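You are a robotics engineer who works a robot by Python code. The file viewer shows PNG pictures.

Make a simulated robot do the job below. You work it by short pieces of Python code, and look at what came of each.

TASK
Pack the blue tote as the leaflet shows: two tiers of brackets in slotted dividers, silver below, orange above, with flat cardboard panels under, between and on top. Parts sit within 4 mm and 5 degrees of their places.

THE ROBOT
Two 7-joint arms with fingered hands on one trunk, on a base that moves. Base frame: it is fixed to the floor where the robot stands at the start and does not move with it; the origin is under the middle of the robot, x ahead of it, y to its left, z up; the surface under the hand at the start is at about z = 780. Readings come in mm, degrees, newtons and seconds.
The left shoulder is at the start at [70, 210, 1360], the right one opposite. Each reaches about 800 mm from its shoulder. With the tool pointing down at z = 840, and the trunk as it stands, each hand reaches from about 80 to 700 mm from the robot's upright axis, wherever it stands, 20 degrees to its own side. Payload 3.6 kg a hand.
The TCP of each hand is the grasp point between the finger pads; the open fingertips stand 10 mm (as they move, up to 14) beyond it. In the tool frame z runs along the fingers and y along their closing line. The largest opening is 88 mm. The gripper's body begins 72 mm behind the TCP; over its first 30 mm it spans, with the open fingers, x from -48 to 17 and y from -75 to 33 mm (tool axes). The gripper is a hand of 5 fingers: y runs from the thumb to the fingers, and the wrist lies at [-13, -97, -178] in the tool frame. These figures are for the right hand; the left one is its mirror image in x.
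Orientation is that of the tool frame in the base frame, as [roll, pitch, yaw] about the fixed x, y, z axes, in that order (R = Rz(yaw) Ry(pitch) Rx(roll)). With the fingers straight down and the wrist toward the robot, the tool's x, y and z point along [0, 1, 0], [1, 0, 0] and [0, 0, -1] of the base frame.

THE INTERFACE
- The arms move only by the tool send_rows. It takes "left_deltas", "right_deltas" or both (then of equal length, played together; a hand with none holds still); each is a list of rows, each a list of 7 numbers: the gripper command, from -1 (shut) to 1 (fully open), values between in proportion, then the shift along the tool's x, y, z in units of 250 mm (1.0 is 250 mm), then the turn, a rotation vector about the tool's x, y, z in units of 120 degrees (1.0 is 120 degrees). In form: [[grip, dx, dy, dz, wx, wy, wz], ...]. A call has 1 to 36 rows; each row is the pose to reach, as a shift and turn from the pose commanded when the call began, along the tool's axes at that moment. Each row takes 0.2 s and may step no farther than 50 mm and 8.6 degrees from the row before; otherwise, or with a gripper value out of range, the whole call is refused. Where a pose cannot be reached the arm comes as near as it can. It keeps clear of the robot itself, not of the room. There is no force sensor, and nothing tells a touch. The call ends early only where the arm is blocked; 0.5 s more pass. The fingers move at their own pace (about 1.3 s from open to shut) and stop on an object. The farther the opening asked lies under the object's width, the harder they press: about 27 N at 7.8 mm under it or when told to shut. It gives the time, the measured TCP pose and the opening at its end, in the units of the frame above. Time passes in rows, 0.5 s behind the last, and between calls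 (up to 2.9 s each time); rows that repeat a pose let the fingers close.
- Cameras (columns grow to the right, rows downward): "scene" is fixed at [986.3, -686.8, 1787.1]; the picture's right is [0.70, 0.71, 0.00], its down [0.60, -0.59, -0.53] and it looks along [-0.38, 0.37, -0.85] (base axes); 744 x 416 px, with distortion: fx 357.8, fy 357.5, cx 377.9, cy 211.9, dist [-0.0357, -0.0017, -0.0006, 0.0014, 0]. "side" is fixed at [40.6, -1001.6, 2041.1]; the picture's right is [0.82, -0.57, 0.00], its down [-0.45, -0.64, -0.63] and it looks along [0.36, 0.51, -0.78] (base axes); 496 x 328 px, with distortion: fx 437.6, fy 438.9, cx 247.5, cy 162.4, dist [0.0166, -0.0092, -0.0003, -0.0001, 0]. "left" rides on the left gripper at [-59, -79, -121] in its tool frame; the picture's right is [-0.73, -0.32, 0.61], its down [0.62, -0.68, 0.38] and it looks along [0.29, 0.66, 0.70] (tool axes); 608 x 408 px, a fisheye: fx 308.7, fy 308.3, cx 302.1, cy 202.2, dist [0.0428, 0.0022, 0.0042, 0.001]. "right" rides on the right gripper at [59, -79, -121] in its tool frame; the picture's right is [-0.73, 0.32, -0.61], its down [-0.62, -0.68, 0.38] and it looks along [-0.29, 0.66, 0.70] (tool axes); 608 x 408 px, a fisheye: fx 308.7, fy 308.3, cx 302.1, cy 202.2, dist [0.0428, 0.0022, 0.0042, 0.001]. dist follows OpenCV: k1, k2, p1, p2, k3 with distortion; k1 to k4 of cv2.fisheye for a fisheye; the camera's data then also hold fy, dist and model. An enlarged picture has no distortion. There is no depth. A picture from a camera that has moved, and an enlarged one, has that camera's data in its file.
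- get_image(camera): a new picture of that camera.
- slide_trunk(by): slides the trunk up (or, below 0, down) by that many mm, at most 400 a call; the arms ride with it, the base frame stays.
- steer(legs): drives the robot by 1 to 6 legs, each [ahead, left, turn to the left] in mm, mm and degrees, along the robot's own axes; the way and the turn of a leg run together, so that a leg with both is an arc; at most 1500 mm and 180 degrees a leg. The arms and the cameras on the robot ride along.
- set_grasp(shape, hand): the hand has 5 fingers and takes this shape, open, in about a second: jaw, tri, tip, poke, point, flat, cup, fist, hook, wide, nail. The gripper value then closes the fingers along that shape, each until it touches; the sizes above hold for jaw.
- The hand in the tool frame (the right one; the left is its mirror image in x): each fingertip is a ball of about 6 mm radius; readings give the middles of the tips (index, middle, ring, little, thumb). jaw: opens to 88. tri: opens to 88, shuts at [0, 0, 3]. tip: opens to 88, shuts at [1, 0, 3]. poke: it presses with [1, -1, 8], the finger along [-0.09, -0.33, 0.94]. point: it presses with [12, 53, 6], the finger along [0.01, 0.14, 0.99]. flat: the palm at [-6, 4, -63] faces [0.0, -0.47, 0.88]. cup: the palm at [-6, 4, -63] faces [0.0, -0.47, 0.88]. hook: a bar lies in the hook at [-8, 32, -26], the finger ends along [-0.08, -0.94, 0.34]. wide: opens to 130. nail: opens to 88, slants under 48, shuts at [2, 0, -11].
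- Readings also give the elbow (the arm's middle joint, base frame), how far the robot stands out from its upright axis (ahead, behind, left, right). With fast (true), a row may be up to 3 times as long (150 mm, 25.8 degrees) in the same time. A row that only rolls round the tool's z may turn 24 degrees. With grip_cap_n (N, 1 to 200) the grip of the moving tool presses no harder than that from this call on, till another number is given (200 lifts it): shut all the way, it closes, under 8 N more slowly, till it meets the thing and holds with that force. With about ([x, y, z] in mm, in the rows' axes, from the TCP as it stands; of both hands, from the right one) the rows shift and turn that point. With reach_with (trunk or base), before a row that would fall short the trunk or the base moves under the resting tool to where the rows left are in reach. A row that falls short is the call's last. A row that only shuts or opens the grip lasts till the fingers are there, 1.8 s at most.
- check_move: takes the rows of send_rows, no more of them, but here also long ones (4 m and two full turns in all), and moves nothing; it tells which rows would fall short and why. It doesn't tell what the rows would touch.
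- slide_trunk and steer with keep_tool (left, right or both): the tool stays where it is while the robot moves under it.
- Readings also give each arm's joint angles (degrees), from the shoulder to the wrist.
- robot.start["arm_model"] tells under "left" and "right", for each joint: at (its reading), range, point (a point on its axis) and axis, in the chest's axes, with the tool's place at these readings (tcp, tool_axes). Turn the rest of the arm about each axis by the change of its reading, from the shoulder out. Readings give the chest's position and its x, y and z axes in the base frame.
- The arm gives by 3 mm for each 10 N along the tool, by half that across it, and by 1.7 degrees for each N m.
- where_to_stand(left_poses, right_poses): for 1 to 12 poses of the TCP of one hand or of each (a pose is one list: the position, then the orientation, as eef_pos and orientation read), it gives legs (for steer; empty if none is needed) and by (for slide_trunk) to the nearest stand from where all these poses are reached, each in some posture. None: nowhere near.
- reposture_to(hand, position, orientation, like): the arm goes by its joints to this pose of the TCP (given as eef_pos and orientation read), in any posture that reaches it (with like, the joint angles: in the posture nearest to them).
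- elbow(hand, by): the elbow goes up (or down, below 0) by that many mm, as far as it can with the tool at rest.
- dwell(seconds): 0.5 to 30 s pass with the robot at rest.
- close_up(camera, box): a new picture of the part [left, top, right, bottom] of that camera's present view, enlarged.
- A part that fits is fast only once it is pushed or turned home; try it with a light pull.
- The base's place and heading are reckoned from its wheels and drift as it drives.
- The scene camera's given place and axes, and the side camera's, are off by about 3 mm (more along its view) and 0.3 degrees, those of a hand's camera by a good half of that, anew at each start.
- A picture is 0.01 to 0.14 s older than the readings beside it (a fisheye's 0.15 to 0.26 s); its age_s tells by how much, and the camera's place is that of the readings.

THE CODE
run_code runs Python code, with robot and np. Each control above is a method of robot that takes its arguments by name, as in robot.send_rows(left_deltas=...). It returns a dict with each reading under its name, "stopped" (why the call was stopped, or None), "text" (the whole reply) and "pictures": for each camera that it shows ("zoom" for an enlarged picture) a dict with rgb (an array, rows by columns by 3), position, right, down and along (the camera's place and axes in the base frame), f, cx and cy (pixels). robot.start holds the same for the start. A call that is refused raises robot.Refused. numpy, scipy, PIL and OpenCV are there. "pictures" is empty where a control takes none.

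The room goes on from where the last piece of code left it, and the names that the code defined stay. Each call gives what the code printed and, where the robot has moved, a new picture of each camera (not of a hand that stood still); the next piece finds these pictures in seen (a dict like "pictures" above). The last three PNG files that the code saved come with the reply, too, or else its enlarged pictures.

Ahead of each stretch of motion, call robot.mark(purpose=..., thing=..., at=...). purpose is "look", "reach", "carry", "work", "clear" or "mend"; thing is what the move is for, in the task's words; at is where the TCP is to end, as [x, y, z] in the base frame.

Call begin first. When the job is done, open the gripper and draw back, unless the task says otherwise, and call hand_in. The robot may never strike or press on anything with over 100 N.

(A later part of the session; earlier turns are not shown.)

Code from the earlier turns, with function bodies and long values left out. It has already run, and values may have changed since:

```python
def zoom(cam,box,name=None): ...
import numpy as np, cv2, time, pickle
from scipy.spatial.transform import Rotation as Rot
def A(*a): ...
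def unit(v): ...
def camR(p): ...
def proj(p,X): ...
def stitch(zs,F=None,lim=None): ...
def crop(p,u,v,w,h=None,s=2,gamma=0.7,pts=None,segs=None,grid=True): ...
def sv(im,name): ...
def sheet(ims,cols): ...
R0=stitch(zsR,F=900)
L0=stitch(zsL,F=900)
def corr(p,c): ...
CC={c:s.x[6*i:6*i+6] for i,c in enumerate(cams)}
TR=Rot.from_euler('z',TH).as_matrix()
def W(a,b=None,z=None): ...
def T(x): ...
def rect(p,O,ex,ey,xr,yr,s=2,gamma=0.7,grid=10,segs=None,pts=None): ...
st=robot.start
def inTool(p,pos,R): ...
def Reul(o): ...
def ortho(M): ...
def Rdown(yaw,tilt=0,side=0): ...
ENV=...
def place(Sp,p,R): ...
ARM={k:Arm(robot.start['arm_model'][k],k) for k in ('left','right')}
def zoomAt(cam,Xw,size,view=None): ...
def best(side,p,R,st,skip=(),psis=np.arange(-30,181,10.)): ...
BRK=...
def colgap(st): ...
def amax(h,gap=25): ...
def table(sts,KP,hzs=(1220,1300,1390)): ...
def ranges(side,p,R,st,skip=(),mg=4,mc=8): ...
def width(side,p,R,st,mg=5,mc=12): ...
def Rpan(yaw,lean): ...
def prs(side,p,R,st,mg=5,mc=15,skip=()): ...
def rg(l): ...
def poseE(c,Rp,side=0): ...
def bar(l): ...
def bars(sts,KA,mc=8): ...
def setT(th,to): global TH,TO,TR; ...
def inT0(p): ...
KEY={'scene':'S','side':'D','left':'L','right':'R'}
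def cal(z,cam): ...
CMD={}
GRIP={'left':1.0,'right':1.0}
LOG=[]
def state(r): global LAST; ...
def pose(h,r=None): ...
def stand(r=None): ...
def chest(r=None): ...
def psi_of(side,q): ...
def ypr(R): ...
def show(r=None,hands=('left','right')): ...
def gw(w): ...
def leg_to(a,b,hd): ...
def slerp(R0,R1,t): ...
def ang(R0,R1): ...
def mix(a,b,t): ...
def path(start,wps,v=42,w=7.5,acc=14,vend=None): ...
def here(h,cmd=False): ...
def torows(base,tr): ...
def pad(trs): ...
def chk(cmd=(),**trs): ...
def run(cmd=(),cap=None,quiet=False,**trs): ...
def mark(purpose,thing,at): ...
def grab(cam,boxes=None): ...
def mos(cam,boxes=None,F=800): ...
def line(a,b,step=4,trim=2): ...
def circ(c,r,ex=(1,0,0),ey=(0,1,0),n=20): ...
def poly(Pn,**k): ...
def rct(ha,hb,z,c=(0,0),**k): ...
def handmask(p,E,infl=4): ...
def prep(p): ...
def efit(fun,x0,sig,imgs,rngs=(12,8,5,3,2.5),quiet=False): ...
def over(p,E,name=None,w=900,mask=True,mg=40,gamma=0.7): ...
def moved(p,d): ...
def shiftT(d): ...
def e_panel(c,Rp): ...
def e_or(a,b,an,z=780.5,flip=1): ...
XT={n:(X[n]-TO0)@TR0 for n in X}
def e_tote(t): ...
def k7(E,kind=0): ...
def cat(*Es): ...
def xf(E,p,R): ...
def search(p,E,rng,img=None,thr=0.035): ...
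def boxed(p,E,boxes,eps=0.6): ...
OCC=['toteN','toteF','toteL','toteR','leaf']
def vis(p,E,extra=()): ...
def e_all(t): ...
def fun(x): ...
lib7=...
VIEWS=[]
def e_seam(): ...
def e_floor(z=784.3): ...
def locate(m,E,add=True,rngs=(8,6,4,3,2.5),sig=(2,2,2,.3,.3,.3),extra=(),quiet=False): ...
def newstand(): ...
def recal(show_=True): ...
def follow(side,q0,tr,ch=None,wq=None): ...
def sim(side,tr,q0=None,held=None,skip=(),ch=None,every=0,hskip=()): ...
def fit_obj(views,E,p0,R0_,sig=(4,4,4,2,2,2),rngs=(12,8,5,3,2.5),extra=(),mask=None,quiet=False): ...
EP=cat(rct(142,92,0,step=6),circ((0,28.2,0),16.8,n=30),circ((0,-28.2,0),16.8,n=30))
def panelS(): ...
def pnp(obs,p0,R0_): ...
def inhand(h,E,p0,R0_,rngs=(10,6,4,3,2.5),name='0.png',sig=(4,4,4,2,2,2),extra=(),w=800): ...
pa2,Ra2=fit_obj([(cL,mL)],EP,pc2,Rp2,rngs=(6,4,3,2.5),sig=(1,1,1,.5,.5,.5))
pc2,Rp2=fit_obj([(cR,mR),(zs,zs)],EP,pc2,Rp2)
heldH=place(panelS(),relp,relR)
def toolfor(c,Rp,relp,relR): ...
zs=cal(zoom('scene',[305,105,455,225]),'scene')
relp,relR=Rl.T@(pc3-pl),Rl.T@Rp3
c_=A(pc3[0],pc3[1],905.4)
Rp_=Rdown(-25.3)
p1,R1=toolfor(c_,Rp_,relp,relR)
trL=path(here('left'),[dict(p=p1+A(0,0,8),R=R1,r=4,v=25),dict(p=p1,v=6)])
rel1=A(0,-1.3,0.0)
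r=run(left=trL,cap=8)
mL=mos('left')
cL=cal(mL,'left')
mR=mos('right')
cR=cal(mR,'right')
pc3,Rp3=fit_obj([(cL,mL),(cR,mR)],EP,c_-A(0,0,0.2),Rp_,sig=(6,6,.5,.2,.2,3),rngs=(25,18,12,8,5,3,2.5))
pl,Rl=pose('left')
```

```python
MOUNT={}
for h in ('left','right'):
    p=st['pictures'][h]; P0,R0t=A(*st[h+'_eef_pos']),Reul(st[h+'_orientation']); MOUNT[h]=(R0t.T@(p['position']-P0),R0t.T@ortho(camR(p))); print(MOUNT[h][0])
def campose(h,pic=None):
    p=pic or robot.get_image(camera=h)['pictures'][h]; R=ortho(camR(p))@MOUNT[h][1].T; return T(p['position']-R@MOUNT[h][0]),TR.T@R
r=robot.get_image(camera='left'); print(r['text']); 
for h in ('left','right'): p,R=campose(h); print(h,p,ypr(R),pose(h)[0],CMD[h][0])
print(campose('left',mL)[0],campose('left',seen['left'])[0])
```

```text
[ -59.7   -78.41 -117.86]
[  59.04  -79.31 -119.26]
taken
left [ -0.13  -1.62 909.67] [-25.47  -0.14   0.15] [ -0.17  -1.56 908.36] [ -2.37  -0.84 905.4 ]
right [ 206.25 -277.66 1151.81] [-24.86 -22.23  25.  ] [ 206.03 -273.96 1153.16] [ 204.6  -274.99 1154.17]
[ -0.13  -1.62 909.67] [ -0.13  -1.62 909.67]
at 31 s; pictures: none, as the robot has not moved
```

```python
for n,m in (('R0',R0),('L0',L0),('mL',mL),('mR',mR)):
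    P_,R_=m['pose']; print(n,R_.T@(m['position']-P_),Rot.from_matrix((R_.T@ortho(camR(m)))@MOUNT[m['cam']][1].T).as_rotvec(degrees=True))
for l in LOG:
    o=''
    for h in ('left','right'):
        c,Rc=A(*l['chest position']),ortho(np.array(l['chest axes']).T); p,R,_,_=ARM[h].fk(l[h+'_joint angles']); o+=' %s fk-read %s'%(h,(c+Rc@p-A(*l[h+'_eef_pos'])).round(1))
    print(l['t'],l['chest position'],l['left_eef_pos'],l['right_eef_pos'],o)
print(seen['left']['position'],mL['position'])
```

```text
R0 [  59.04  -79.31 -119.26] [0. 0. 0.]
L0 [ -59.7   -78.41 -117.86] [0. 0. 0.]
mL [ -59.66  -78.2  -119.3 ] [0.14 0.05 0.14]
mR [  55.98  -77.19 -120.02] [ 0.   -0.09 -0.03]
0.9 [3.9, -0.0, 1360.3] [510.3, 111.2, 1126.1] [427.5, -376.2, 1044.3]  left fk-read [-2.5  1.9 -1.2] right fk-read [-1.4  2.6  2.2]
2.0 [3.4, -0.6, 1395.2] [509.2, 111.5, 1159.1] [427.3, -375.8, 1079.3]  left fk-read [-2.1  0.7  0.9] right fk-read [-1.8  1.3  1.6]
5.4 [169.0, -456.6, 1395.6] [540.9, -96.6, 1159.8] [727.2, -554.3, 1079.7]  left fk-read [-1.8 -0.5  1.3] right fk-read [-2.6  0.2  2.8]
8.4 [170.7, -456.9, 1395.4] [542.6, -96.6, 1160.2] [865.6, -410.0, 995.3]  left fk-read [-2.4 -1.6  0.5] right fk-read [-2.9 -1.   2. ]
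11.4 [170.9, -456.9, 1395.4] [542.7, -96.6, 1160.2] [851.8, -412.8, 949.7]  left fk-read [-2.6 -1.3  0.4] right fk-read [-2.4 -0.9  1.3]
15.2 [170.1, -456.9, 1395.7] [563.4, -306.5, 1067.4] [659.6, -320.0, 1112.2]  left fk-read [-2.5 -0.4 -0.5] right fk-read [-3.1  0.   1.9]
17.3 [170.4, -456.8, 1395.3] [615.8, -313.3, 1053.9] [659.6, -320.0, 1112.2]  left fk-read [-1.9 -0.4  0.6] right fk-read [-3.1 -0.7  1.4]
20.8 [170.4, -456.9, 1396.0] [621.1, -313.2, 1046.3] [659.2, -320.0, 1112.7]  left fk-read [-1.1 -0.6  2.5] right fk-read [-2.9 -0.2  1.9]
24.4 [171.1, -457.4, 1394.0] [620.7, -313.2, 1046.7] [705.2, -343.1, 1152.4]  left fk-read [-1.2 -1.7  2.4] right fk-read [-3.3 -0.6  2.1]
27.4 [169.5, -455.2, 1395.2] [440.8, -134.5, 924.4] [704.2, -341.2, 1153.8]  left fk-read [-1.6  0.9  1.7] right fk-read [-3.5 -0.4  1. ]
31.3 [170.1, -455.8, 1397.4] [429.9, -138.0, 908.8] [704.4, -341.4, 1153.6]  left fk-read [-2.3 -0.6  1.3] right fk-read [-3.2 -1.   2.5]
[ 343.3 -184.9 1028. ] [ 343.3 -184.9 1028. ]
at 31 s; pictures: none, as the robot has not moved
```

```python
print(LAST['pictures'].keys())
for h in ('left','right'):
    P_,R_=A(*LAST[h+'_eef_pos']),Reul(LAST[h+'_orientation'])
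    for src in (LAST['pictures'],seen):
        if h in src: print(h,R_.T@(src[h]['position']-P_),src[h]['position'],src[h]['age_s'])
print([k for k in robot.get_image(camera='left')])
c=robot.check_move(left_deltas=[[GRIP['left'],0,0,0,0,0,0]],right_deltas=[[GRIP['right'],0,0,0,0,0,0]]); print(c['text'])
for h in ('left','right'):
    P_,R_=A(*LAST[h+'_eef_pos']),Reul(LAST[h+'_orientation']); print(h,[(P_+R_@A(*t)).round(1) for t in LAST[h+'_fingertips']])
    print('cmd',[(W(CMD[h][0])+TR@CMD[h][1]@A(*t)).round(1) for t in LAST[h+'_fingertips']])
```

```text
dict_keys([])
left [ -59.66  -78.2  -119.3 ] [ 343.3 -184.9 1028. ] 0.178
right [  55.98  -77.19 -120.02] [ 683.3 -338.4 1305.4] 0.162
['stopped', 'text', 'taken', 'pictures']
every row is in reach
left fingertips at the last pose, as now bent (base frame): [[451.0, -151.0, 904.0], [454.0, -135.0, 904.0], [426.0, -117.0, 954.0], [427.0, -107.0, 959.0], [404.0, -135.0, 904.0]]
right fingertips at the last pose, as now bent (base frame): [[727.0, -340.0, 1143.0], [723.0, -352.0, 1137.0], [720.0, -366.0, 1134.0], [721.0, -382.0, 1138.0], [681.0, -338.0, 1161.0]]
left [array([ 451.7, -150.1,  905.6]), array([ 455.8, -134.6,  905.9]), array([ 426.8, -116.8,  956. ]), array([ 428.6, -105.9,  960.8]), array([ 404.3, -133.7,  905.4])]
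cmd [array([ 449.4, -150. ,  902.6]), array([ 453.5, -134.5,  902.9]), array([ 424.5, -116.7,  953. ]), array([ 426.3, -105.7,  957.7]), array([ 401.9, -133.7,  902.4])]
right [array([ 727.2, -338.4, 1144.1]), array([ 722.4, -351.1, 1138.2]), array([ 720.4, -364.3, 1134.2]), array([ 721.1, -380.4, 1138.1]), array([ 681.4, -336.8, 1161.8])]
cmd [array([ 726.1, -339.7, 1144.9]), array([ 721.2, -352.4, 1139.1]), array([ 719.3, -365.7, 1135. ]), array([ 719.9, -381.8, 1139. ]), array([ 680.4, -338.2, 1163. ])]
at 31 s; pictures: scene, side
```

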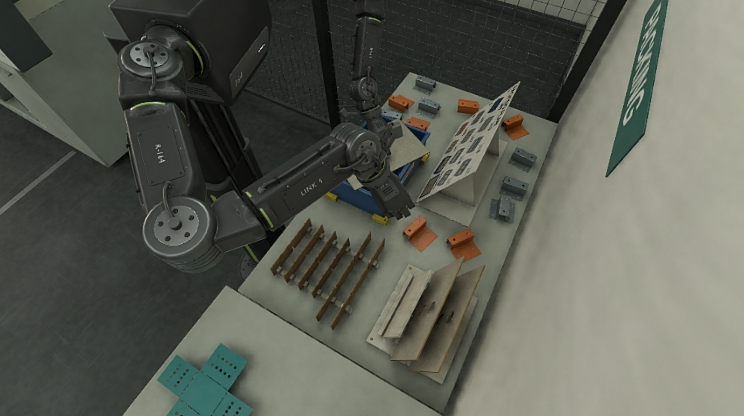

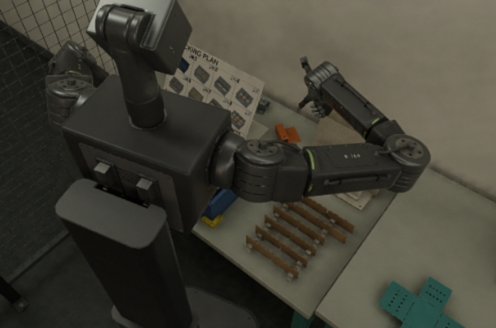

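```python
import re, ast
MOUNT['left']=(A(-59,-79,-121),MOUNT['left'][1]); MOUNT['right']=(A(59,-79,-121),MOUNT['right'][1])
def sync(quiet=False):
    ms=[]
    for d in ([0,0,0],[4,0,0],[0,4,0]):
        c=robot.check_move(left_deltas=[[GRIP['left'],*d,0,0,0]],right_deltas=[[GRIP['right'],*d,0,0,0]])
        ms.append({h:np.mean(c[h+' fingertips at the last pose, as now bent (base frame)'],0) for h in ('left','right')})
    for h in ('left','right'):
        x=ms[1][h]-ms[0][h]; y=ms[2][h]-ms[0][h]; R=ortho(np.stack([unit(x),unit(y),unit(np.cross(x,y))],1)); p=ms[0][h]-R@np.mean(LAST[h+'_fingertips'],0)
        CMD[h]=(T(p),TR.T@R)
        if not quiet: print('sync',h,CMD[h][0].round(1),ypr(CMD[h][1]).round(2),'read-cmd',(pose(h)[0]-CMD[h][0]).round(1))
def here(h,cmd=True): return (CMD[h][0],CMD[h][1],GRIP[h])
sync()
for h,m in (('left',mL),('right',mR)):
    p,R=campose(h,m); print(h,'camera-cmd',(p-CMD[h][0]).round(1),Rot.from_matrix(R@CMD[h][1].T).as_rotvec(degrees=True))
ES=cat(e_seam(),e_or(*BRK['oA'],flip=-1),e_or(*BRK['oB'],flip=-1),e_or(*BRK['oC']),*[circ(XT[n],4.3,n=12) for n in ('ybNR','ybFR','ybFL','prL','prR','drL','drR')])
pbox=(pc3+A(0,0,-2),A(143,93,3),Rp3)
for h,m in (('left',mL),('right',mR)):
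    c=locate(m,ES,add=False,extra=[pbox]); c0=cal(m,h); print(h,'located-given',(c['position']-c0['position']).round(1))
    pc4,Rp4=fit_obj([(c,m)],EP,A(pc3[0],pc3[1],905.2),Rdown(-28.4),sig=(2,2,2,1,1,1),rngs=(5,3,2.5)); print(pc4,ypr(Rp4))
```

```text
sync left [ -1.4  -2.  906.6] [-25.43   0.03   0.06] read-cmd [1.2 0.5 1.7]
sync right [ 205.6 -275.3 1152.5] [-25.04 -22.27  25.05] read-cmd [0.5 1.3 0.7]
left camera-cmd [ 1.5 -0.5 -0.1] [ 0.16  0.11 -0.05]
right camera-cmd [ 0.2 -1.3 -2. ] [-0.06 -0.01  0.2 ]
fit [-3.41  1.03 -0.13 -0.09  0.49 -0.09] sd [0.19 0.19 0.06 0.02 0.03 0.02] n [108] inl 0.78 med 0.28
left located-given [1.6 2.6 1.8]
fit [ 0.08  0.48 -0.05 -0.07  0.05 -0.53] sd [0.14 0.14 0.16 0.1  0.1  0.07] n [65] inl 0.86 med 0.11
[ -1.56  -2.66 905.25] [-27.87   0.07   0.05]
fit [-2.01 -0.08 -2.56  0.24  0.17 -0.03] sd [0.35 0.53 0.3  0.05 0.04 0.04] n [259] inl 0.80 med 0.34
right located-given [-0.6  2.3  2.2]
fit [ 0.6   1.15 -2.68 -0.16 -1.06 -0.44] sd [0.16 0.29 0.46 0.13 0.14 0.07] n [124] inl 0.81 med 0.26
[ -0.73  -2.53 907.88] [-27.96   0.15  -1.06]
at 31 s; pictures: scene, side
```

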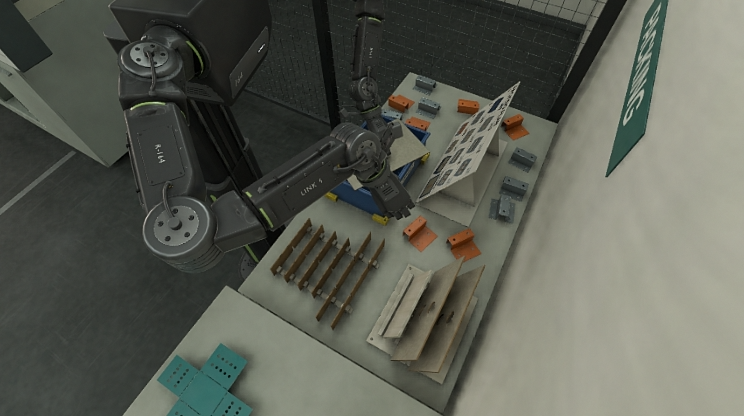

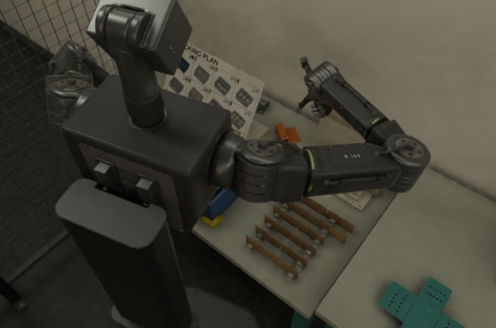

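```python
def tcp_of(c):
    h=c['cam']; k=CC[KEY[h]]; Rm=MOUNT[h][1]@Rot.from_rotvec(np.radians(k[3:])).as_matrix(); pm=MOUNT[h][0]+MOUNT[h][1]@k[:3]
    R=ortho(camR(c))@Rm.T; return c['position']-R@pm,R
cl=locate(mL,ES,add=True,extra=[pbox],quiet=True); cr=locate(mR,ES,add=True,extra=[pbox],quiet=True); recal()
pc4,Rp4=fit_obj([(cl,mL)],EP,A(-1.5,-2.6,905.2),Rdown(-28),sig=(2,2,2,1,1,1),rngs=(5,3,2.5))
pt,Rt=tcp_of(cl); print('tcp',pt,ypr(Rt),'cmd',CMD['left'][0],'panel in tool',Rt.T@(pc4-pt),Rot.from_matrix(Rt.T@Rp4).as_rotvec(degrees=True))
print([Rp4.T@(pt+Rt@A(*t)-pc4) for t in LAST['left_fingertips']])
# mirror check of the two hands in the start pictures
a=inTool(corr(L0,CC['L']),A(0,0,0),np.eye(3)); 
def toolview(m):
    h=m['cam']; q=dict(m); q['position']=MOUNT[h][0]; R=MOUNT[h][1]; q['right'],q['down'],q['along']=R[:,0],R[:,1],R[:,2]; return corr(q,CC[KEY[h]])
vl,vr=toolview(L0),toolview(R0)
i1=rect(vl,A(-9,0,0),A(0,1,0),A(0,0,-1),(-70,60),(-10,70),s=6,grid=5); i2=rect(vr,A(9,0,0),A(0,1,0),A(0,0,-1),(-70,60),(-10,70),s=6,grid=5)
sv(sheet([i1,i2],2),'0.png')
```

```text
L [ 2.09  0.59 -1.4  -0.2  -0.07 -0.09] R [-1.47  1.08 -0.9   0.15  0.16  0.19] dz 0.14 stand [  16.41  427.69 -137.84] sd [0.9 0.8 1.1] [0.8 0.7 1.3] 1.2
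    right 1 [ 0.41  0.23 -0.22  0.08 -0.01 -0.07]
    right 1 [-0.26 -0.38 -0.51  0.02  0.05  0.02]
    left 1 [ 1.44  0.19  0.35  0.07 -0.39  0.07]
    right 1 [ 0.73 -0.34  1.81 -0.19 -0.14  0.04]
fit [ 0.04  0.34 -0.06  0.1  -0.02 -0.01] sd [0.16 0.15 0.16 0.11 0.1  0.08] n [66] inl 0.89 med 0.12
tcp [  2.28  -1.55 907.31] [-25.61  -0.41  -0.14] cmd [  0.86  -1.24 906.92] panel in tool [-2.56 -2.59  2.08] [-0.31  0.13  2.38]
[array([-4.86, 26.21,  1.24]), array([11.09, 27.25,  0.99]), array([ 23.  ,  -4.5 , -49.25]), array([ 34.1 ,  -4.83, -53.93]), array([  1.78, -23.51,   1.2 ])]
at 31 s; pictures: 0.png
```

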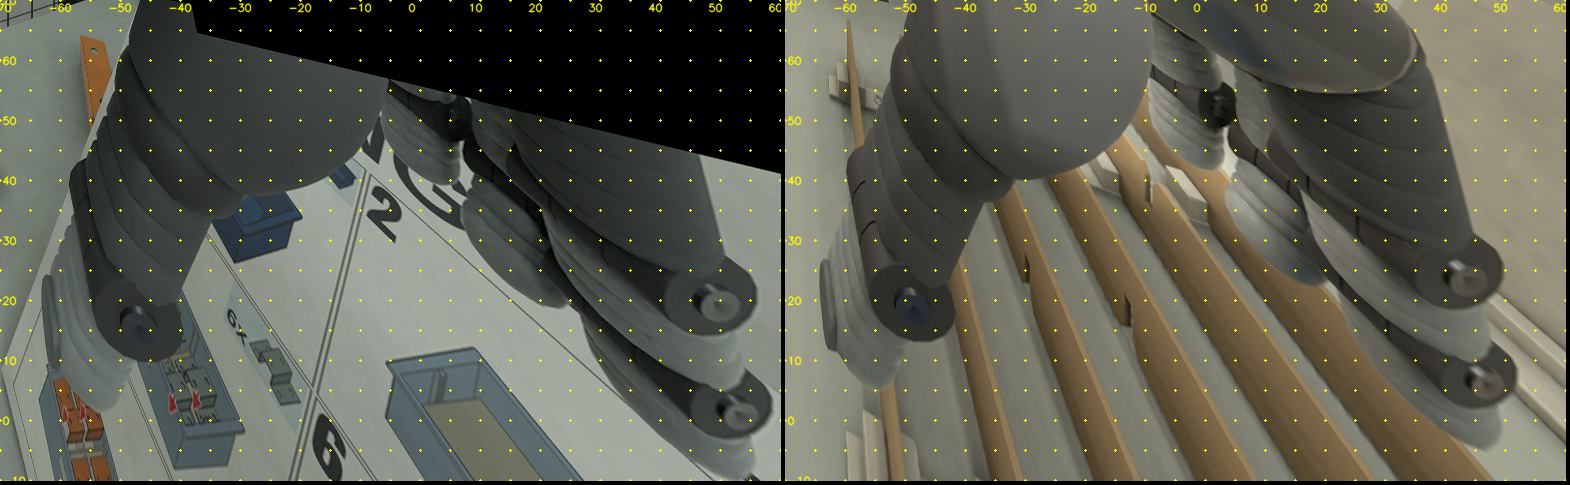

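```python
def undist(p,F=700,Wd=1300,H=1100):
    u,v=np.meshgrid(np.arange(Wd),np.arange(H)); x=(u-Wd/2)/F; y=(v-H/2)/F; r=np.hypot(x,y)+1e-9; th=np.arctan(r); k=p['dist']; td=th*(1+k[0]*th**2+k[1]*th**4+k[2]*th**6+k[3]*th**8)
    q=dict(p); q['rgb']=cv2.remap(p['rgb'],(p['cx']+p['f']*td*x/r).astype(np.float32),(p['cy']+p['fy']*td*y/r).astype(np.float32),cv2.INTER_CUBIC); q.update(f=F,cx=Wd/2,cy=H/2); return q
uL,uR=undist(st['pictures']['left']),undist(st['pictures']['right']); uLm=dict(uL); uLm['rgb']=uL['rgb'][:,::-1].copy(); uLm['cx']=1299-650
sv(sheet([crop(uR,760,700,560,640,s=1.5,gamma=0.45),crop(uLm,760,700,560,640,s=1.5,gamma=0.45)],2),'0.png')
```

```text
at 31 s; pictures: 0.png
```

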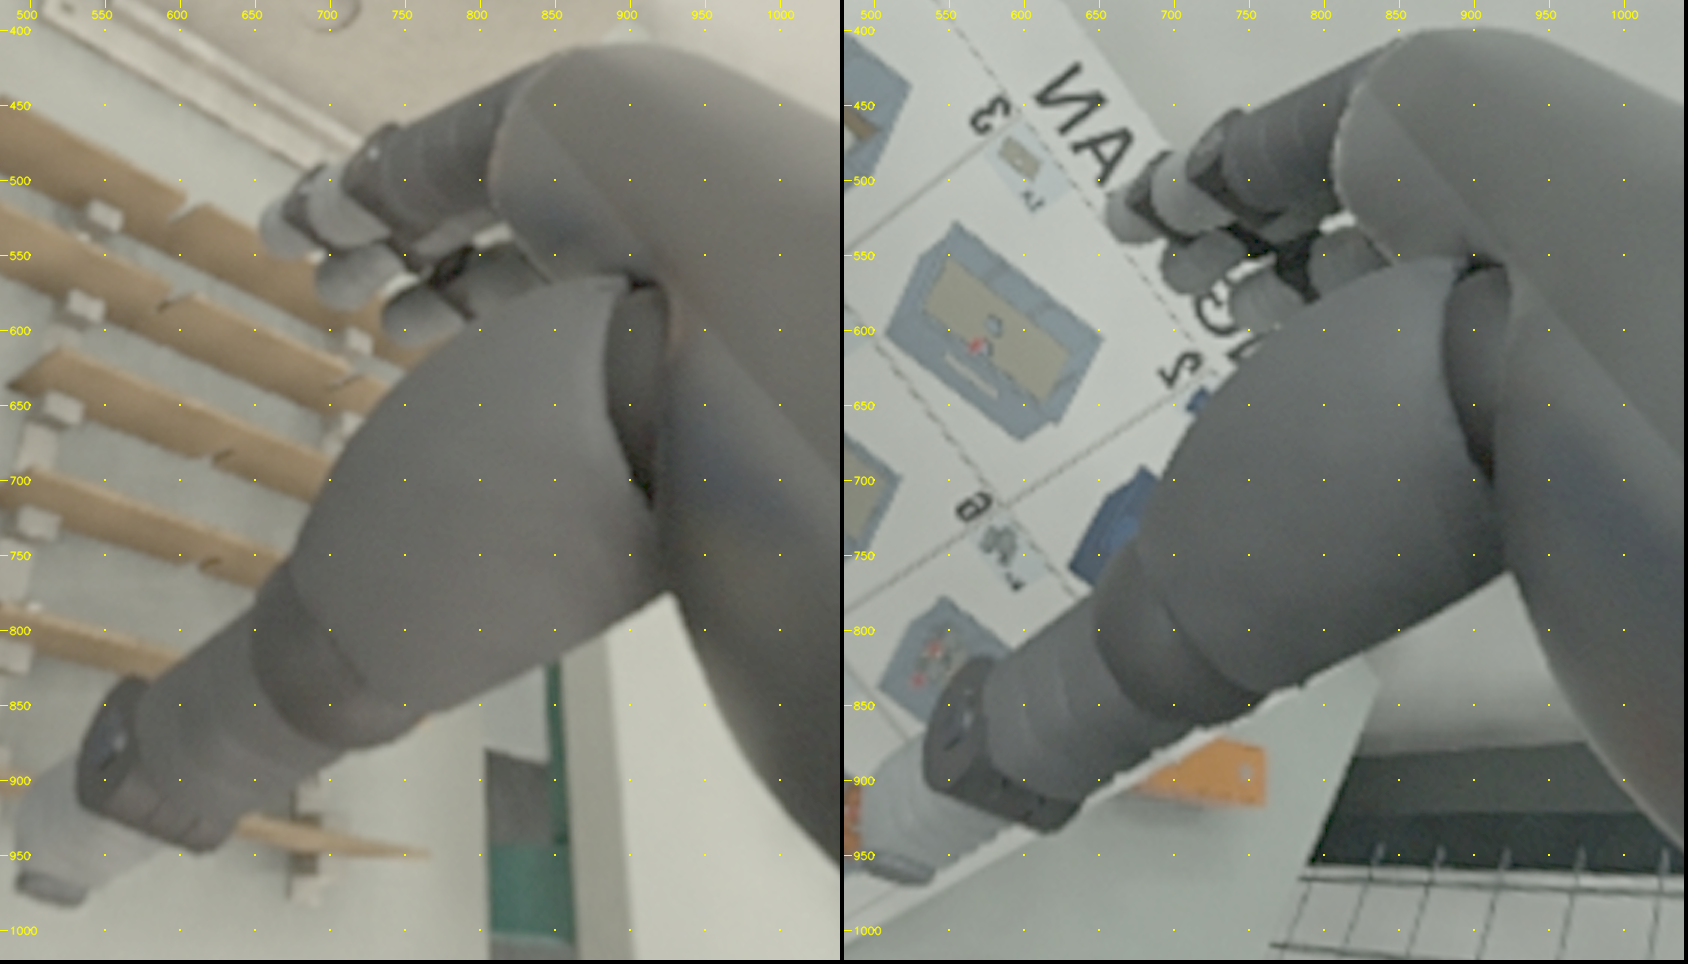

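```python
MIR=[((133,675),(136,656),108),((205,853),(206,833),106),((78,907),(82,884),116),((668,593),(667,572),88),((640,285),(639,265),92),((392,123),(392,108),152),((320,165),(322,151),173),((620,42),(622,28),115),((260,230),(262,215),180)]
MS=np.diag([-1.,1,1]); MOUNT['left']=(MOUNT['left'][0],MOUNT['left'][1]); print(ang(MS@MOUNT['right'][1]@MS,MOUNT['left'][1]))
def mirror_res(cl,cr):
    # in the right camera's nominal axes; the left correction mirrored into them
    tl=MS@cl[:3]; Rl=MS@Rot.from_rotvec(np.radians(cl[3:])).as_matrix()@MS; tr_=cr[:3]; Rr=Rot.from_rotvec(np.radians(cr[3:])).as_matrix(); o=[]
    for a,b,z in MIR:
        a=A(480,380)+A(*a)/1.5; b=A(480,380)+A(*b)/1.5
        Xc=tr_+Rr@(z*A((a[0]-650)/700,(a[1]-550)/700,1)); q=Rl.T@(Xc-tl); o+=[649+700*q[0]/q[2]-b[0],550+700*q[1]/q[2]-b[1]]
    return np.array(o)/1.2
src=lib7[lib7.index('def recal'):].replace("+[x[:6]/s,x[6:12]/s,","+[mirror_res(x[:6],x[6:12]),x[:6]/s,x[6:12]/s,")
exec(src)
for v in VIEWS:
    C=np.linalg.inv(v['L'].T@v['L'])+np.diag(A(.8,.8,.8,.08,.08,.08)**2); v['L']=np.linalg.cholesky(np.linalg.inv(C)).T
src2=lib7[lib7.index('def locate'):lib7.index('def newstand')].replace('A(.45,.45,.45,.08,.08,.08)','A(.7,.7,.7,.1,.1,.1)'); exec(src2)
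def mos(cam,boxes=None,F=800):
    m=stitch(grab(cam,boxes),F=F); m['cam']=cam; m['pose']=None; m['w']=LAST.get(cam+'_width')
    if cam in CMD:
        p,R=W(CMD[cam][0]),TR@CMD[cam][1]; m['pose']=(p,R); m['given']=(m['position'],camR(m))
        Rc=R@MOUNT[cam][1]; pc_=p+R@MOUNT[cam][0]; m['dev']=(TR.T@(m['position']-pc_),Rot.from_matrix(TR.T@ortho(camR(m))@Rc.T@TR).as_rotvec(degrees=True))
        if np.linalg.norm(m['dev'][0])<5: m['position']=pc_; m['right'],m['down'],m['along']=Rc[:,0],Rc[:,1],Rc[:,2]
        else: print('camera is off its commanded place',m['dev'])
    return m
recal(); print(mirror_res(CC['L'],CC['R']).round(1))
pt,Rt=tcp_of(cl); print('tcp',pt,ypr(Rt),'cmd',CMD['left'][0],'panel in tool',Rt.T@(pc4-pt),Rot.from_matrix(Rt.T@Rp4).as_rotvec(degrees=True))
print([Rp4.T@(pt+Rt@A(*t)-pc4) for t in LAST['left_fingertips']])
```

```text
0.06318890094568454
L [ 1.87  1.04 -0.84 -0.26 -0.05 -0.13] R [-1.76  0.15 -0.4   0.19  0.15  0.13] dz -0.21 stand [  16.48  427.92 -137.35] sd [0.7 0.8 1.3] [0.7 0.8 1.3] 1.2
    right 1 [ 0.19 -0.01 -0.55  0.09  0.01 -0.08]
    right 1 [-0.1  -0.45 -0.69  0.05  0.07  0.02]
    left 1 [ 1.39  0.39  0.39  0.05 -0.34  0.08]
    right 1 [ 1.13 -0.75  1.84 -0.15 -0.13  0.04]
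[-0.3 -0.5  0.6 -1.1 -0.5  0.6  0.1  0.   0.7  0.9  0.6  0.5 -0.5  0.3 -0.6 -1.1 -0.5  0.9]
tcp [  2.04  -2.11 907.84] [-25.66  -0.36  -0.11] cmd [  0.5   -1.64 907.28] panel in tool [-1.94 -2.62  2.61] [-0.26  0.1   2.32]
[array([-5.5 , 26.26,  0.7 ]), array([10.46, 27.31,  0.44]), array([ 22.37,  -4.47, -49.78]), array([ 33.47,  -4.8 , -54.46]), array([  1.19, -23.45,   0.69])]
at 31 s; pictures: none, as the robot has not moved
```

```python
def goto_rel(h,c,ptrue,Rtrue):
    """commanded pose that puts the true TCP (seen by located camera c) at ptrue,Rtrue"""
    pt,Rt=tcp_of(c); pcm,Rcm=CMD[h]; dR=Rtrue@Rt.T; return pcm+(ptrue-pt),dR@Rcm
p1,R1=goto_rel('left',cl,pc4+Rp4@A(0,1.3,0.0),Rp4)
trL=[(p1,R1,gw(33)),(p1,R1,gw(30)),(p1,R1,gw(19)),(p1,R1,gw(19))]
mark('reach','finger holes of the first cardboard panel',p1)
r=run(left=trL,cap=8); print(r['left_fingertips'])
mL=mos('left'); cl=locate(mL,ES,extra=[pbox]); print(mL['dev'])
pc5,Rp5=fit_obj([(cl,mL)],EP,pc4,Rp4,sig=(2,2,2,1,1,1),rngs=(12,8,5,3,2.5)); print(pc5,ypr(Rp5))
pt,Rt=tcp_of(cl); print('tcp',pt,ypr(Rt),'cmd',CMD['left'][0],'panel in tool',Rt.T@(pc5-pt),Rot.from_matrix(Rt.T@Rp5).as_rotvec(degrees=True))
print([Rp5.T@(pt+Rt@A(*t)-pc5) for t in LAST['left_fingertips']]); over(cl,xf(EP,pc5,Rp5),'0.png',w=700);
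```

```text
t 33.5 stopped None stand [-342.1 -232.8   15.  1397.4]
  left [ -1.9  -2.2 904.6] [-27.6  -0.    0.1] w 19.0 q [  68.   45. -128.  107.   -4.  -30.   85.] psi 116
   err [-0.3  0.7 -0.1] [0.09 0.29 0.32]
[[-6.8, 13.1, 3.0], [8.0, 13.8, 2.5], [21.1, -4.6, -51.4], [30.6, -5.4, -55.9], [0.0, -13.1, 2.5]]
fit [ 0.46 -0.43  0.92 -0.27  0.05 -0.26] sd [0.27 0.13 0.26 0.02 0.04 0.03] n [113] inl 0.78 med 0.26
(array([ 1.57, -1.26,  0.29]), array([0.17, 0.37, 0.25]))
fit [ 2.83  0.32  3.5   0.76 -4.15  2.45] sd [0.23 0.1  0.37 0.2  0.37 0.15] n [28] inl 0.68 med 0.88
[  0.43  -0.38 901.75] [-30.46  -0.77  -4.19]
tcp [ -1.54  -3.03 903.59] [-27.57   0.14   0.03] cmd [ -1.57  -2.87 904.69] panel in tool [3.26 0.52 1.85] [ 1.02 -4.2   2.85]
[array([-9.32, 13.09,  1.64]), array([ 5.42, 13.04,  0.05]), array([ 13.6 ,  -6.86, -54.29]), array([ 22.69,  -8.2 , -59.46]), array([ -3.87, -13.42,   1.16])]
at 34 s; pictures: scene, left, side, 0.png
```

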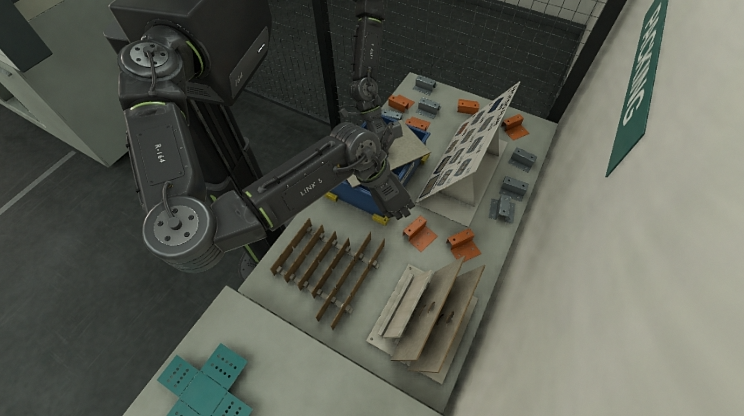

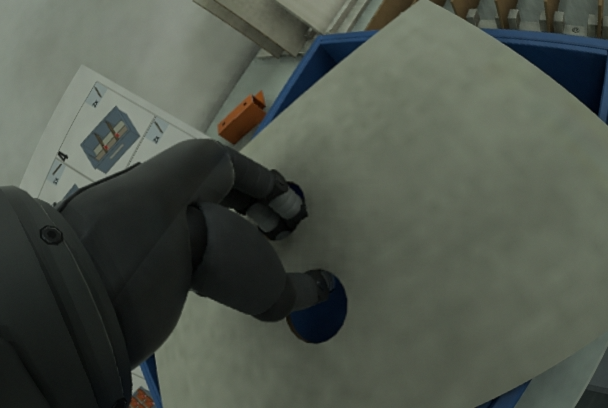

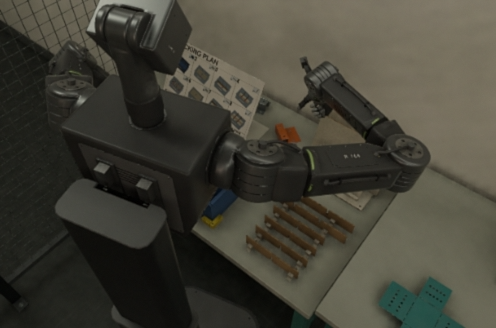

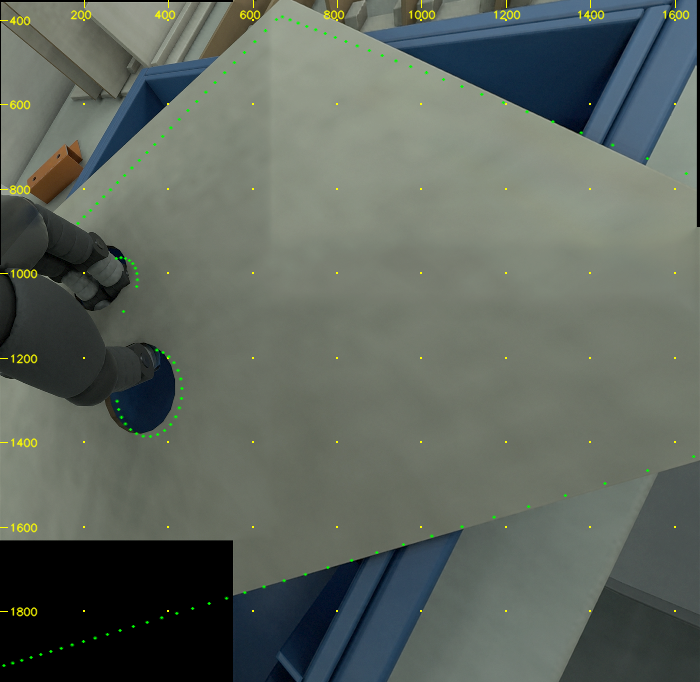

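```python
mR=mos('right'); cr=locate(mR,ES,extra=[pbox]); print(mR['dev'])
pc5,Rp5=fit_obj([(cr,mR)],EP,pc4+A(0,0,4),Rp4,sig=(2,2,4,2,2,1),rngs=(16,12,8,5,3,2.5)); print(pc5,ypr(Rp5))
pc5,Rp5=fit_obj([(cl,mL),(cr,mR)],EP,pc5,Rp5,sig=(2,2,4,2,2,1),rngs=(16,12,8,5,3,2.5)); print(pc5,ypr(Rp5))
print('panel in tool',Rt.T@(pc5-pt),Rot.from_matrix(Rt.T@Rp5).as_rotvec(degrees=True))
print([Rp5.T@(pt+Rt@A(*t)-pc5) for t in LAST['left_fingertips']])
z2=zoom('left',[235,170,355,290]); 
sv(sheet([over(cl,xf(EP,pc5,Rp5),w=600),over(cr,xf(EP,pc5,Rp5),w=600),crop(z2,304,304,608,608,s=1,gamma=0.45,grid=False)],3),'0.png')
```

```text
fit [ 1.93  0.34  0.28  0.04 -0.08 -0.14] sd [0.22 0.4  0.27 0.04 0.03 0.03] n [234] inl 0.77 med 0.29
(array([ 0.07, -1.13, -1.81]), array([-0.06, -0.03,  0.19]))
fit [-0.14  4.35 -8.52 -2.78 -0.41  2.5 ] sd [0.18 0.34 0.52 0.1  0.15 0.09] n [120] inl 0.61 med 0.80
[  2.61  -4.89 917.77] [-30.48   2.69  -0.37]
fit [ 0.5  -0.66  0.14 -0.5  -0.28  0.52] sd [0.07 0.05 0.06 0.05 0.05 0.04] n [35, 134] inl 0.70 med 0.39
[  2.3   -4.13 917.59] [-30.99   3.2   -0.62]
panel in tool [  0.81   3.96 -13.98] [-3.03 -0.75  3.43]
[array([-6.85,  8.66, 17.55]), array([ 7.96,  8.51, 16.87]), array([ 19.3 ,  -7.74, -38.11]), array([ 28.69,  -8.87, -42.78]), array([ -1.64, -17.83,  15.57])]
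at 34 s; pictures: 0.png
```

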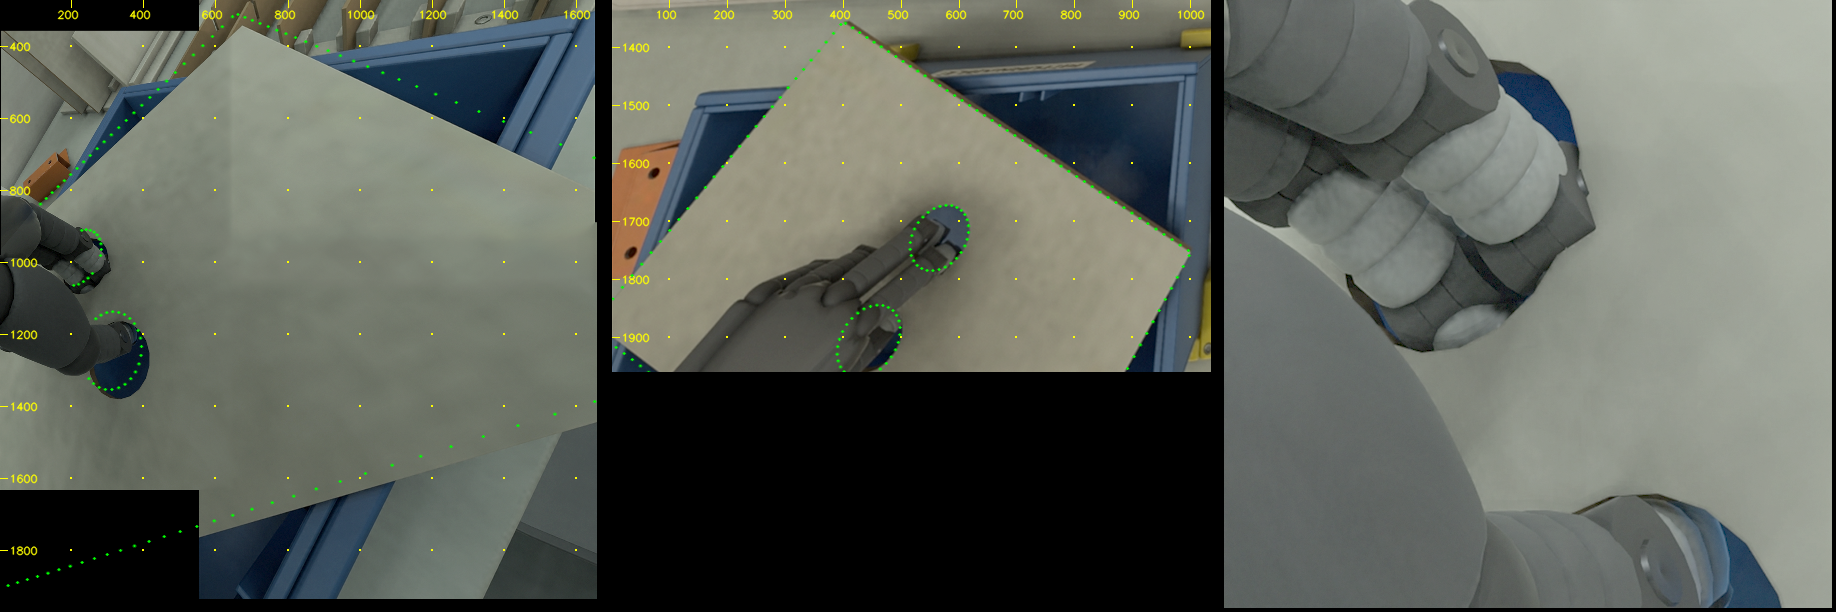

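```python
def score(views,E,p,R,own=None,extra=()):
    n=0
    for c,m in views:
        Ew=xf(E,p,R); Ew=Ew[vis(c,Ew,list(extra)+([(p+R@b[0],b[1],R) for b in own] if own else []))]
        ok,tg,nn=search(c,Ew,2.5,m); r=((proj(c,Ew[:,:3])-tg)*nn).sum(1); n+=(ok*np.exp(-0.5*(r/0.9)**2)).sum()
    return n
def fit_ms(views,E,p0,R0_,sig=(4,4,4,2,2,2),n=10,own=None,extra=(),rngs=(16,10,6,4,2.5),seed=0):
    g=np.random.default_rng(seed); res=[]; sig=np.array(sig,float); ob=lambda p,R:list(extra)+([(p+R@b[0],b[1],R) for b in own] if own else [])
    for k in range(n):
        b0=max(res,key=lambda t:t[0]) if k>=n*0.6 else (0,p0,R0_); d=g.normal(size=6)*sig*(0 if k==0 else 0.5 if k>=n*0.6 else 1)
        p,R=b0[1]+b0[2]@d[:3],b0[2]@Rot.from_rotvec(np.radians(d[3:])).as_matrix()
        p,R=fit_obj(views,E,p,R,sig=sig,rngs=rngs,extra=ob(p,R),quiet=True); res.append((score(views,E,p,R,own,extra),p,R))
    res.sort(key=lambda t:-t[0]); print('scores',[int(t[0]) for t in res]); _,p,R=res[0]
    return fit_obj(views,E,p,R,sig=sig,rngs=(3,2.5),extra=ob(p,R))
EP=cat(rct(142,92,0,step=6),rct(142,92,4,step=6),circ((0,28.2,0),16.7,n=40),circ((0,-28.2,0),16.7,n=40)); OWNP=[(A(0,0,2),A(142.4,92.4,2.4))]
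t=time.time(); pc5,Rp5=fit_ms([(cl,mL),(cr,mR)],EP,pc4+A(0,0,5),Rdown(-30),own=OWNP,sig=(2,2,4,2,2,1.5)); print(time.time()-t,pc5,ypr(Rp5))
print('panel in tool',Rt.T@(pc5-pt),Rot.from_matrix(Rt.T@Rp5).as_rotvec(degrees=True))
print([Rp5.T@(pt+Rt@A(*t)-pc5) for t in LAST['left_fingertips']])
sv(sheet([over(cl,xf(EP,pc5,Rp5),w=700),over(cr,xf(EP,pc5,Rp5),w=700)],2),'0.png')
```

```text
scores [196, 186, 177, 176, 175, 174, 170, 156, 145, 118]
fit [-0.03  0.   -0.02  0.01  0.01 -0.  ] sd [0.06 0.03 0.07 0.04 0.04 0.03] n [74, 193] inl 0.77 med 0.35
5.687540292739868 [  0.22  -2.62 914.28] [-31.3    2.28  -0.11]
panel in tool [  1.19   1.4  -10.69] [-2.13 -0.22  3.73]
[array([-7.17, 11.67, 14.15]), array([ 7.64, 11.43, 13.6 ]), array([ 19.37,  -5.76, -41.01]), array([ 28.78,  -7.01, -45.59]), array([ -2.09, -14.88,  12.65])]
at 34 s; pictures: 0.png
```

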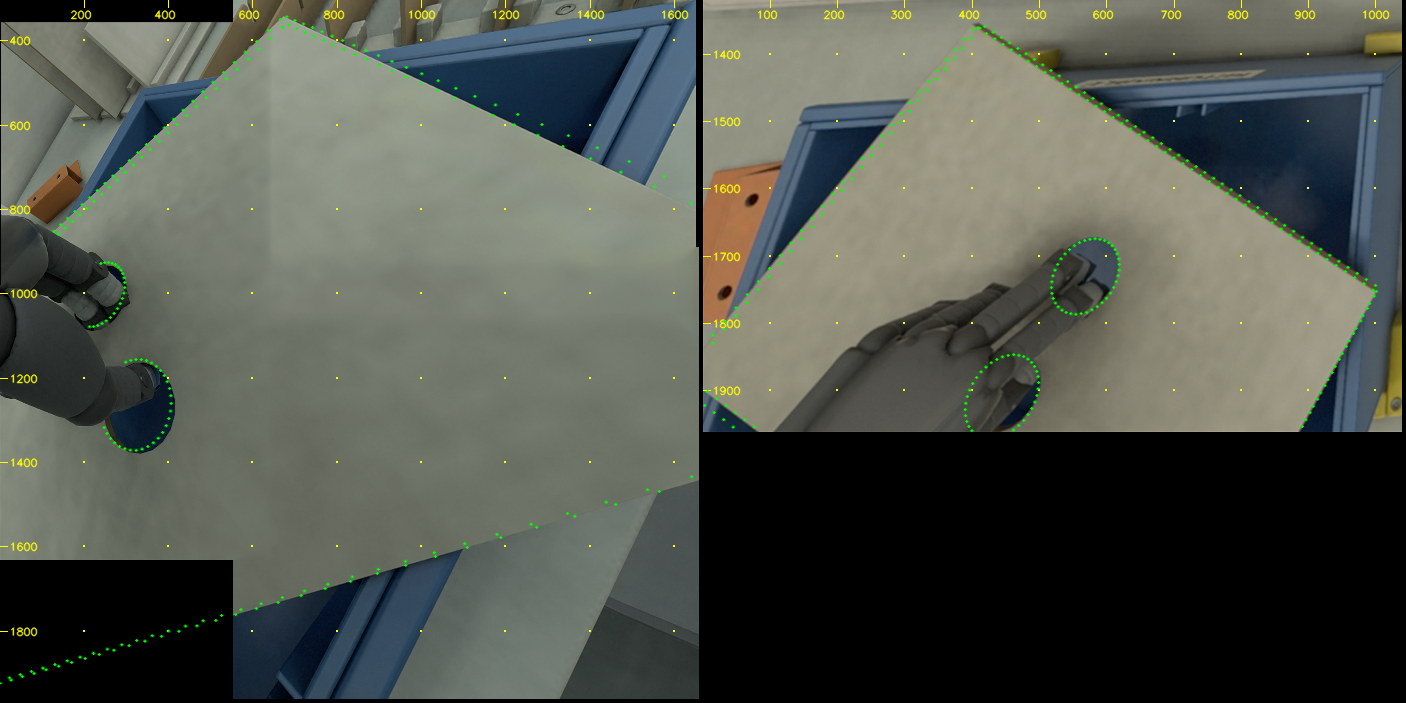

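```python
def k7(E,kind=0):
    if E.shape[1]==6: E=np.c_[E,np.full(len(E),kind)]
    if E.shape[1]==7: E=np.c_[E,np.zeros((len(E),3))]
    return E
def xf(E,p,R): E=k7(E); return np.c_[E[:,:3]@R.T+p,E[:,3:6]@R.T,E[:,6],E[:,7:10]@R.T]
def face(E,n): E=k7(E).copy(); E[:,7:10]=n; return E
def vis(p,E,extra=()):
    E=k7(E); d=p['position']-E[:,:3]; fc=((d*E[:,7:10]).sum(1)>0.03*np.linalg.norm(d,axis=1))|(abs(E[:,7:10]).sum(1)==0)
    return fc&boxed(p,E,[ENV[k] for k in OCC if k in ENV]+list(extra))&handmask(p,E,3)
_over=over
def over(p,E,name=None,extra=(),**k): return _over(p,E[vis(p,E,extra)],name,**k)
def e_box(hx,hy,z0,z1,step=6):
    """plate whose face z0 is seen; the edges at z1 only where their side faces the camera"""
    o=[rct(hx,hy,z0,step=step)]
    for s in (-1,1): o+=[face(line((-hx,s*hy,z1),(hx,s*hy,z1),step=step),(0,s,0)),face(line((s*hx,-hy,z1),(s*hx,hy,z1),step=step),(s,0,0))]
    return cat(*o)
EP=cat(e_box(142,92,0,4,step=4),circ((0,28.2,0),16.7,n=40),circ((0,-28.2,0),16.7,n=40)); ES=k7(ES)
pc5,Rp5=fit_ms([(cl,mL)],EP,pc4+A(0,0,7),Rdown(-31),sig=(2,2,3,2,2,1.5),n=14); print(pc5,ypr(Rp5))
print('panel in tool',Rt.T@(pc5-pt),Rot.from_matrix(Rt.T@Rp5).as_rotvec(degrees=True))
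print([Rp5.T@(pt+Rt@A(*t)-pc5) for t in LAST['left_fingertips']])
sv(sheet([over(cl,xf(EP,pc5,Rp5),w=700),over(cr,xf(EP,pc5,Rp5),w=700)],2),'0.png')
```

```text
scores [115, 115, 115, 86, 83, 75, 72, 67, 65, 52, 47, 41, 34, 20]
fit [-0.   -0.    0.01 -0.   -0.   -0.  ] sd [0.05 0.04 0.08 0.04 0.05 0.02] n [126] inl 0.94 med 0.16
[ -0.05  -1.59 911.99] [-31.32   4.07  -0.13]
panel in tool [ 1.97  0.68 -8.39] [-3.93 -0.3   3.75]
[array([-7.9 , 12.15, 12.28]), array([ 6.91, 11.92, 11.71]), array([ 18.62,  -3.55, -43.41]), array([ 28.03,  -4.66, -48.03]), array([ -2.83, -14.34,   9.94])]
at 34 s; pictures: 0.png
```

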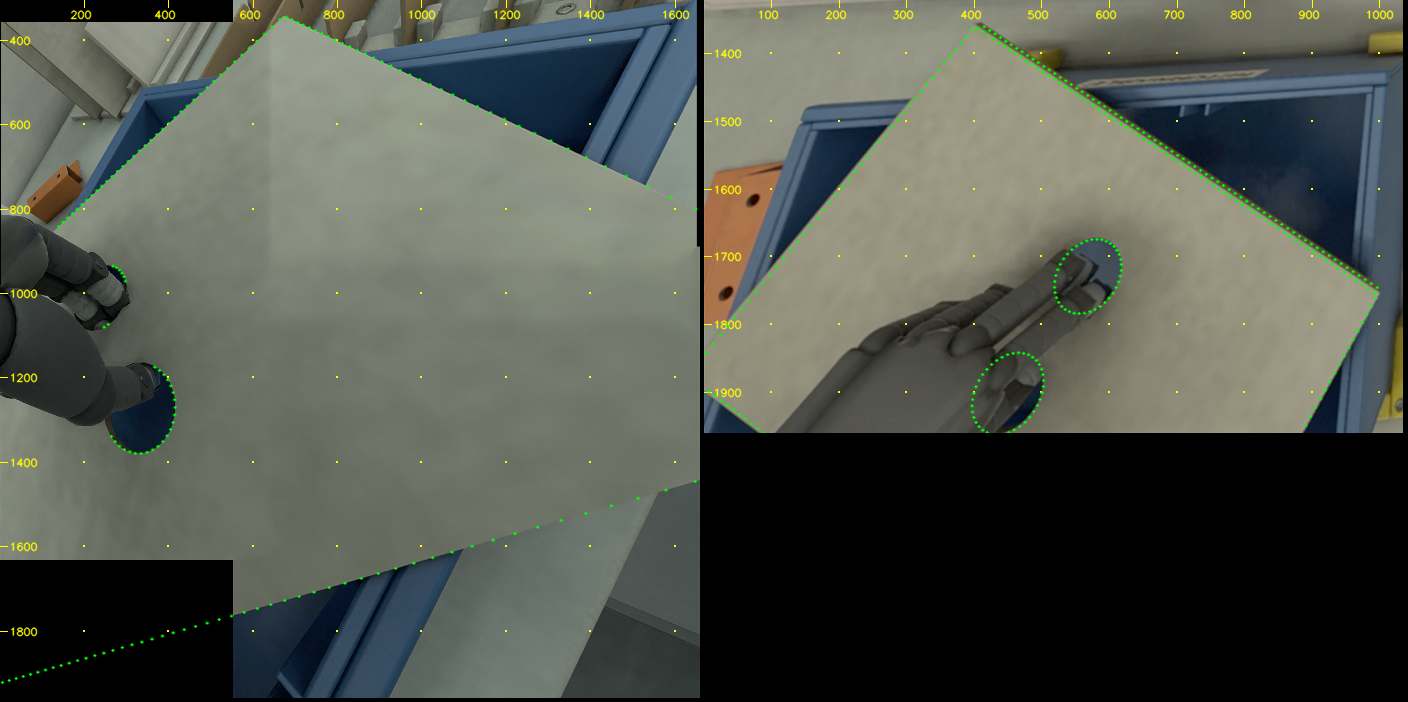

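```python
relp,relR=Rt.T@(pc5-pt),Rt.T@Rp5
def cmd_for(h,c,cobj,Robj,relp,relR):
    p,R=toolfor(cobj,Robj,relp,relR); return goto_rel(h,c,p,R)
pa_,Ra_=cmd_for('left',cl,A(0,0,928),Rdown(-29),relp,relR); pb_,Rb_=cmd_for('left',cl,A(0,0,928),Rdown(0),relp,relR)
trL=path(here('left'),[dict(p=pa_,R=Ra_,v=8,r=6),dict(p=pb_,R=Rb_,v=30)],v=30,w=4.5,acc=8)
sim('left',trL)
mark('carry','first cardboard panel, into the tote',A(0,0,797))
r=run(left=trL); print(r['left_fingertips'])
def look(h,E,relp,relR,scene=None,sig=(2,2,3,2,2,1.5),n=10,box=None,name='0.png',w=800,extra=(),add=True,tote=True):
    """locate the camera on the tote, then the held thing"""
    m=mos(h); c0=cal(m,h); pt,Rt=tcp_of(c0); p,R=fit_ms([(c0,m)],E,pt+Rt@relp,Rt@relR,sig=sig,n=n,extra=extra)
    rp,rR=Rt.T@(p-pt),Rt.T@R; c=c0; ex=list(extra)+([(p+R@box[0],box[1],R)] if box else [])
    if tote: c=locate(m,ES if scene is None else scene,extra=ex,add=add); pt,Rt=tcp_of(c); p,R=pt+Rt@rp,Rt@rR
    print('true-cmd',(pt-CMD[h][0]).round(1),Rot.from_matrix(Rt@CMD[h][1].T).as_rotvec(degrees=True).round(2),'given-cmd',m['dev'][0].round(1))
    print('thing',p.round(1),ypr(R).round(2),'in tool',rp.round(1),Rot.from_matrix(rR).as_rotvec(degrees=True).round(1))
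    if name:
        Es=k7(ES if scene is None else scene); Es=Es[vis(c,Es,ex)]; Eo=xf(E,p,R); Eo=Eo[vis(c,Eo,extra)]; _over(c,np.vstack([Eo,Es]),name,w=w)
    return c,m,p,R,rp,rR
PBOX=(A(0,0,2),A(143,93,3))
cl,mL,pc6,Rp6,relp,relR=look('left',EP,relp,relR,box=PBOX)
```

```text
left 13 rows arm (124.7, 'rib3')@0 self (187.0, 'chest')@12 hand (61.2, 'toteF')@0 held - short 0.1 psi [116, 117, 116, 113, 109, 106, 104] end [  65.   42. -122.  113.    7.  -57.  101.]
t 36.7 stopped None stand [-342.1 -232.8   15.1 1395. ]
  left [ -0.5  -2.6 919.6] [ 3.6 -3.8  0.5] w 18.4 q [  60.   44. -116.  114.    7.  -58.   95.] psi 100
   err [ 0.7 -0.8 -1.1] [-0.03  0.04  0.12]
[[-7.8, 14.9, 3.8], [8.0, 14.4, 3.2], [21.4, -6.6, -47.0], [29.8, -7.4, -53.6], [0.3, -15.1, 2.3]]
scores [34, 34, 30, 30, 30, 27, 24, 23, 20, 17]
fit [ 0.07 -0.07  0.04 -0.13 -0.06 -0.03] sd [0.11 0.07 0.16 0.12 0.12 0.05] n [60] inl 0.67 med 0.69
fit [ 0.21 -0.23 -0.55 -0.07  0.03  0.17] sd [2.28 1.54 1.09 0.18 0.22 0.2 ] n [35] inl 0.89 med 0.16
true-cmd [-0.4 -0.4  0.3] [ 0.1   0.13 -0.09] given-cmd [ 1.4 -0.5 -0.5]
thing [ -1.2  -3.5 933.8] [ 0.16  2.99 -1.52] in tool [ -1.1  -0.6 -12.7] [-6.9 -2.1  3.2]
at 37 s; pictures: scene, left, side, 0.png
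```

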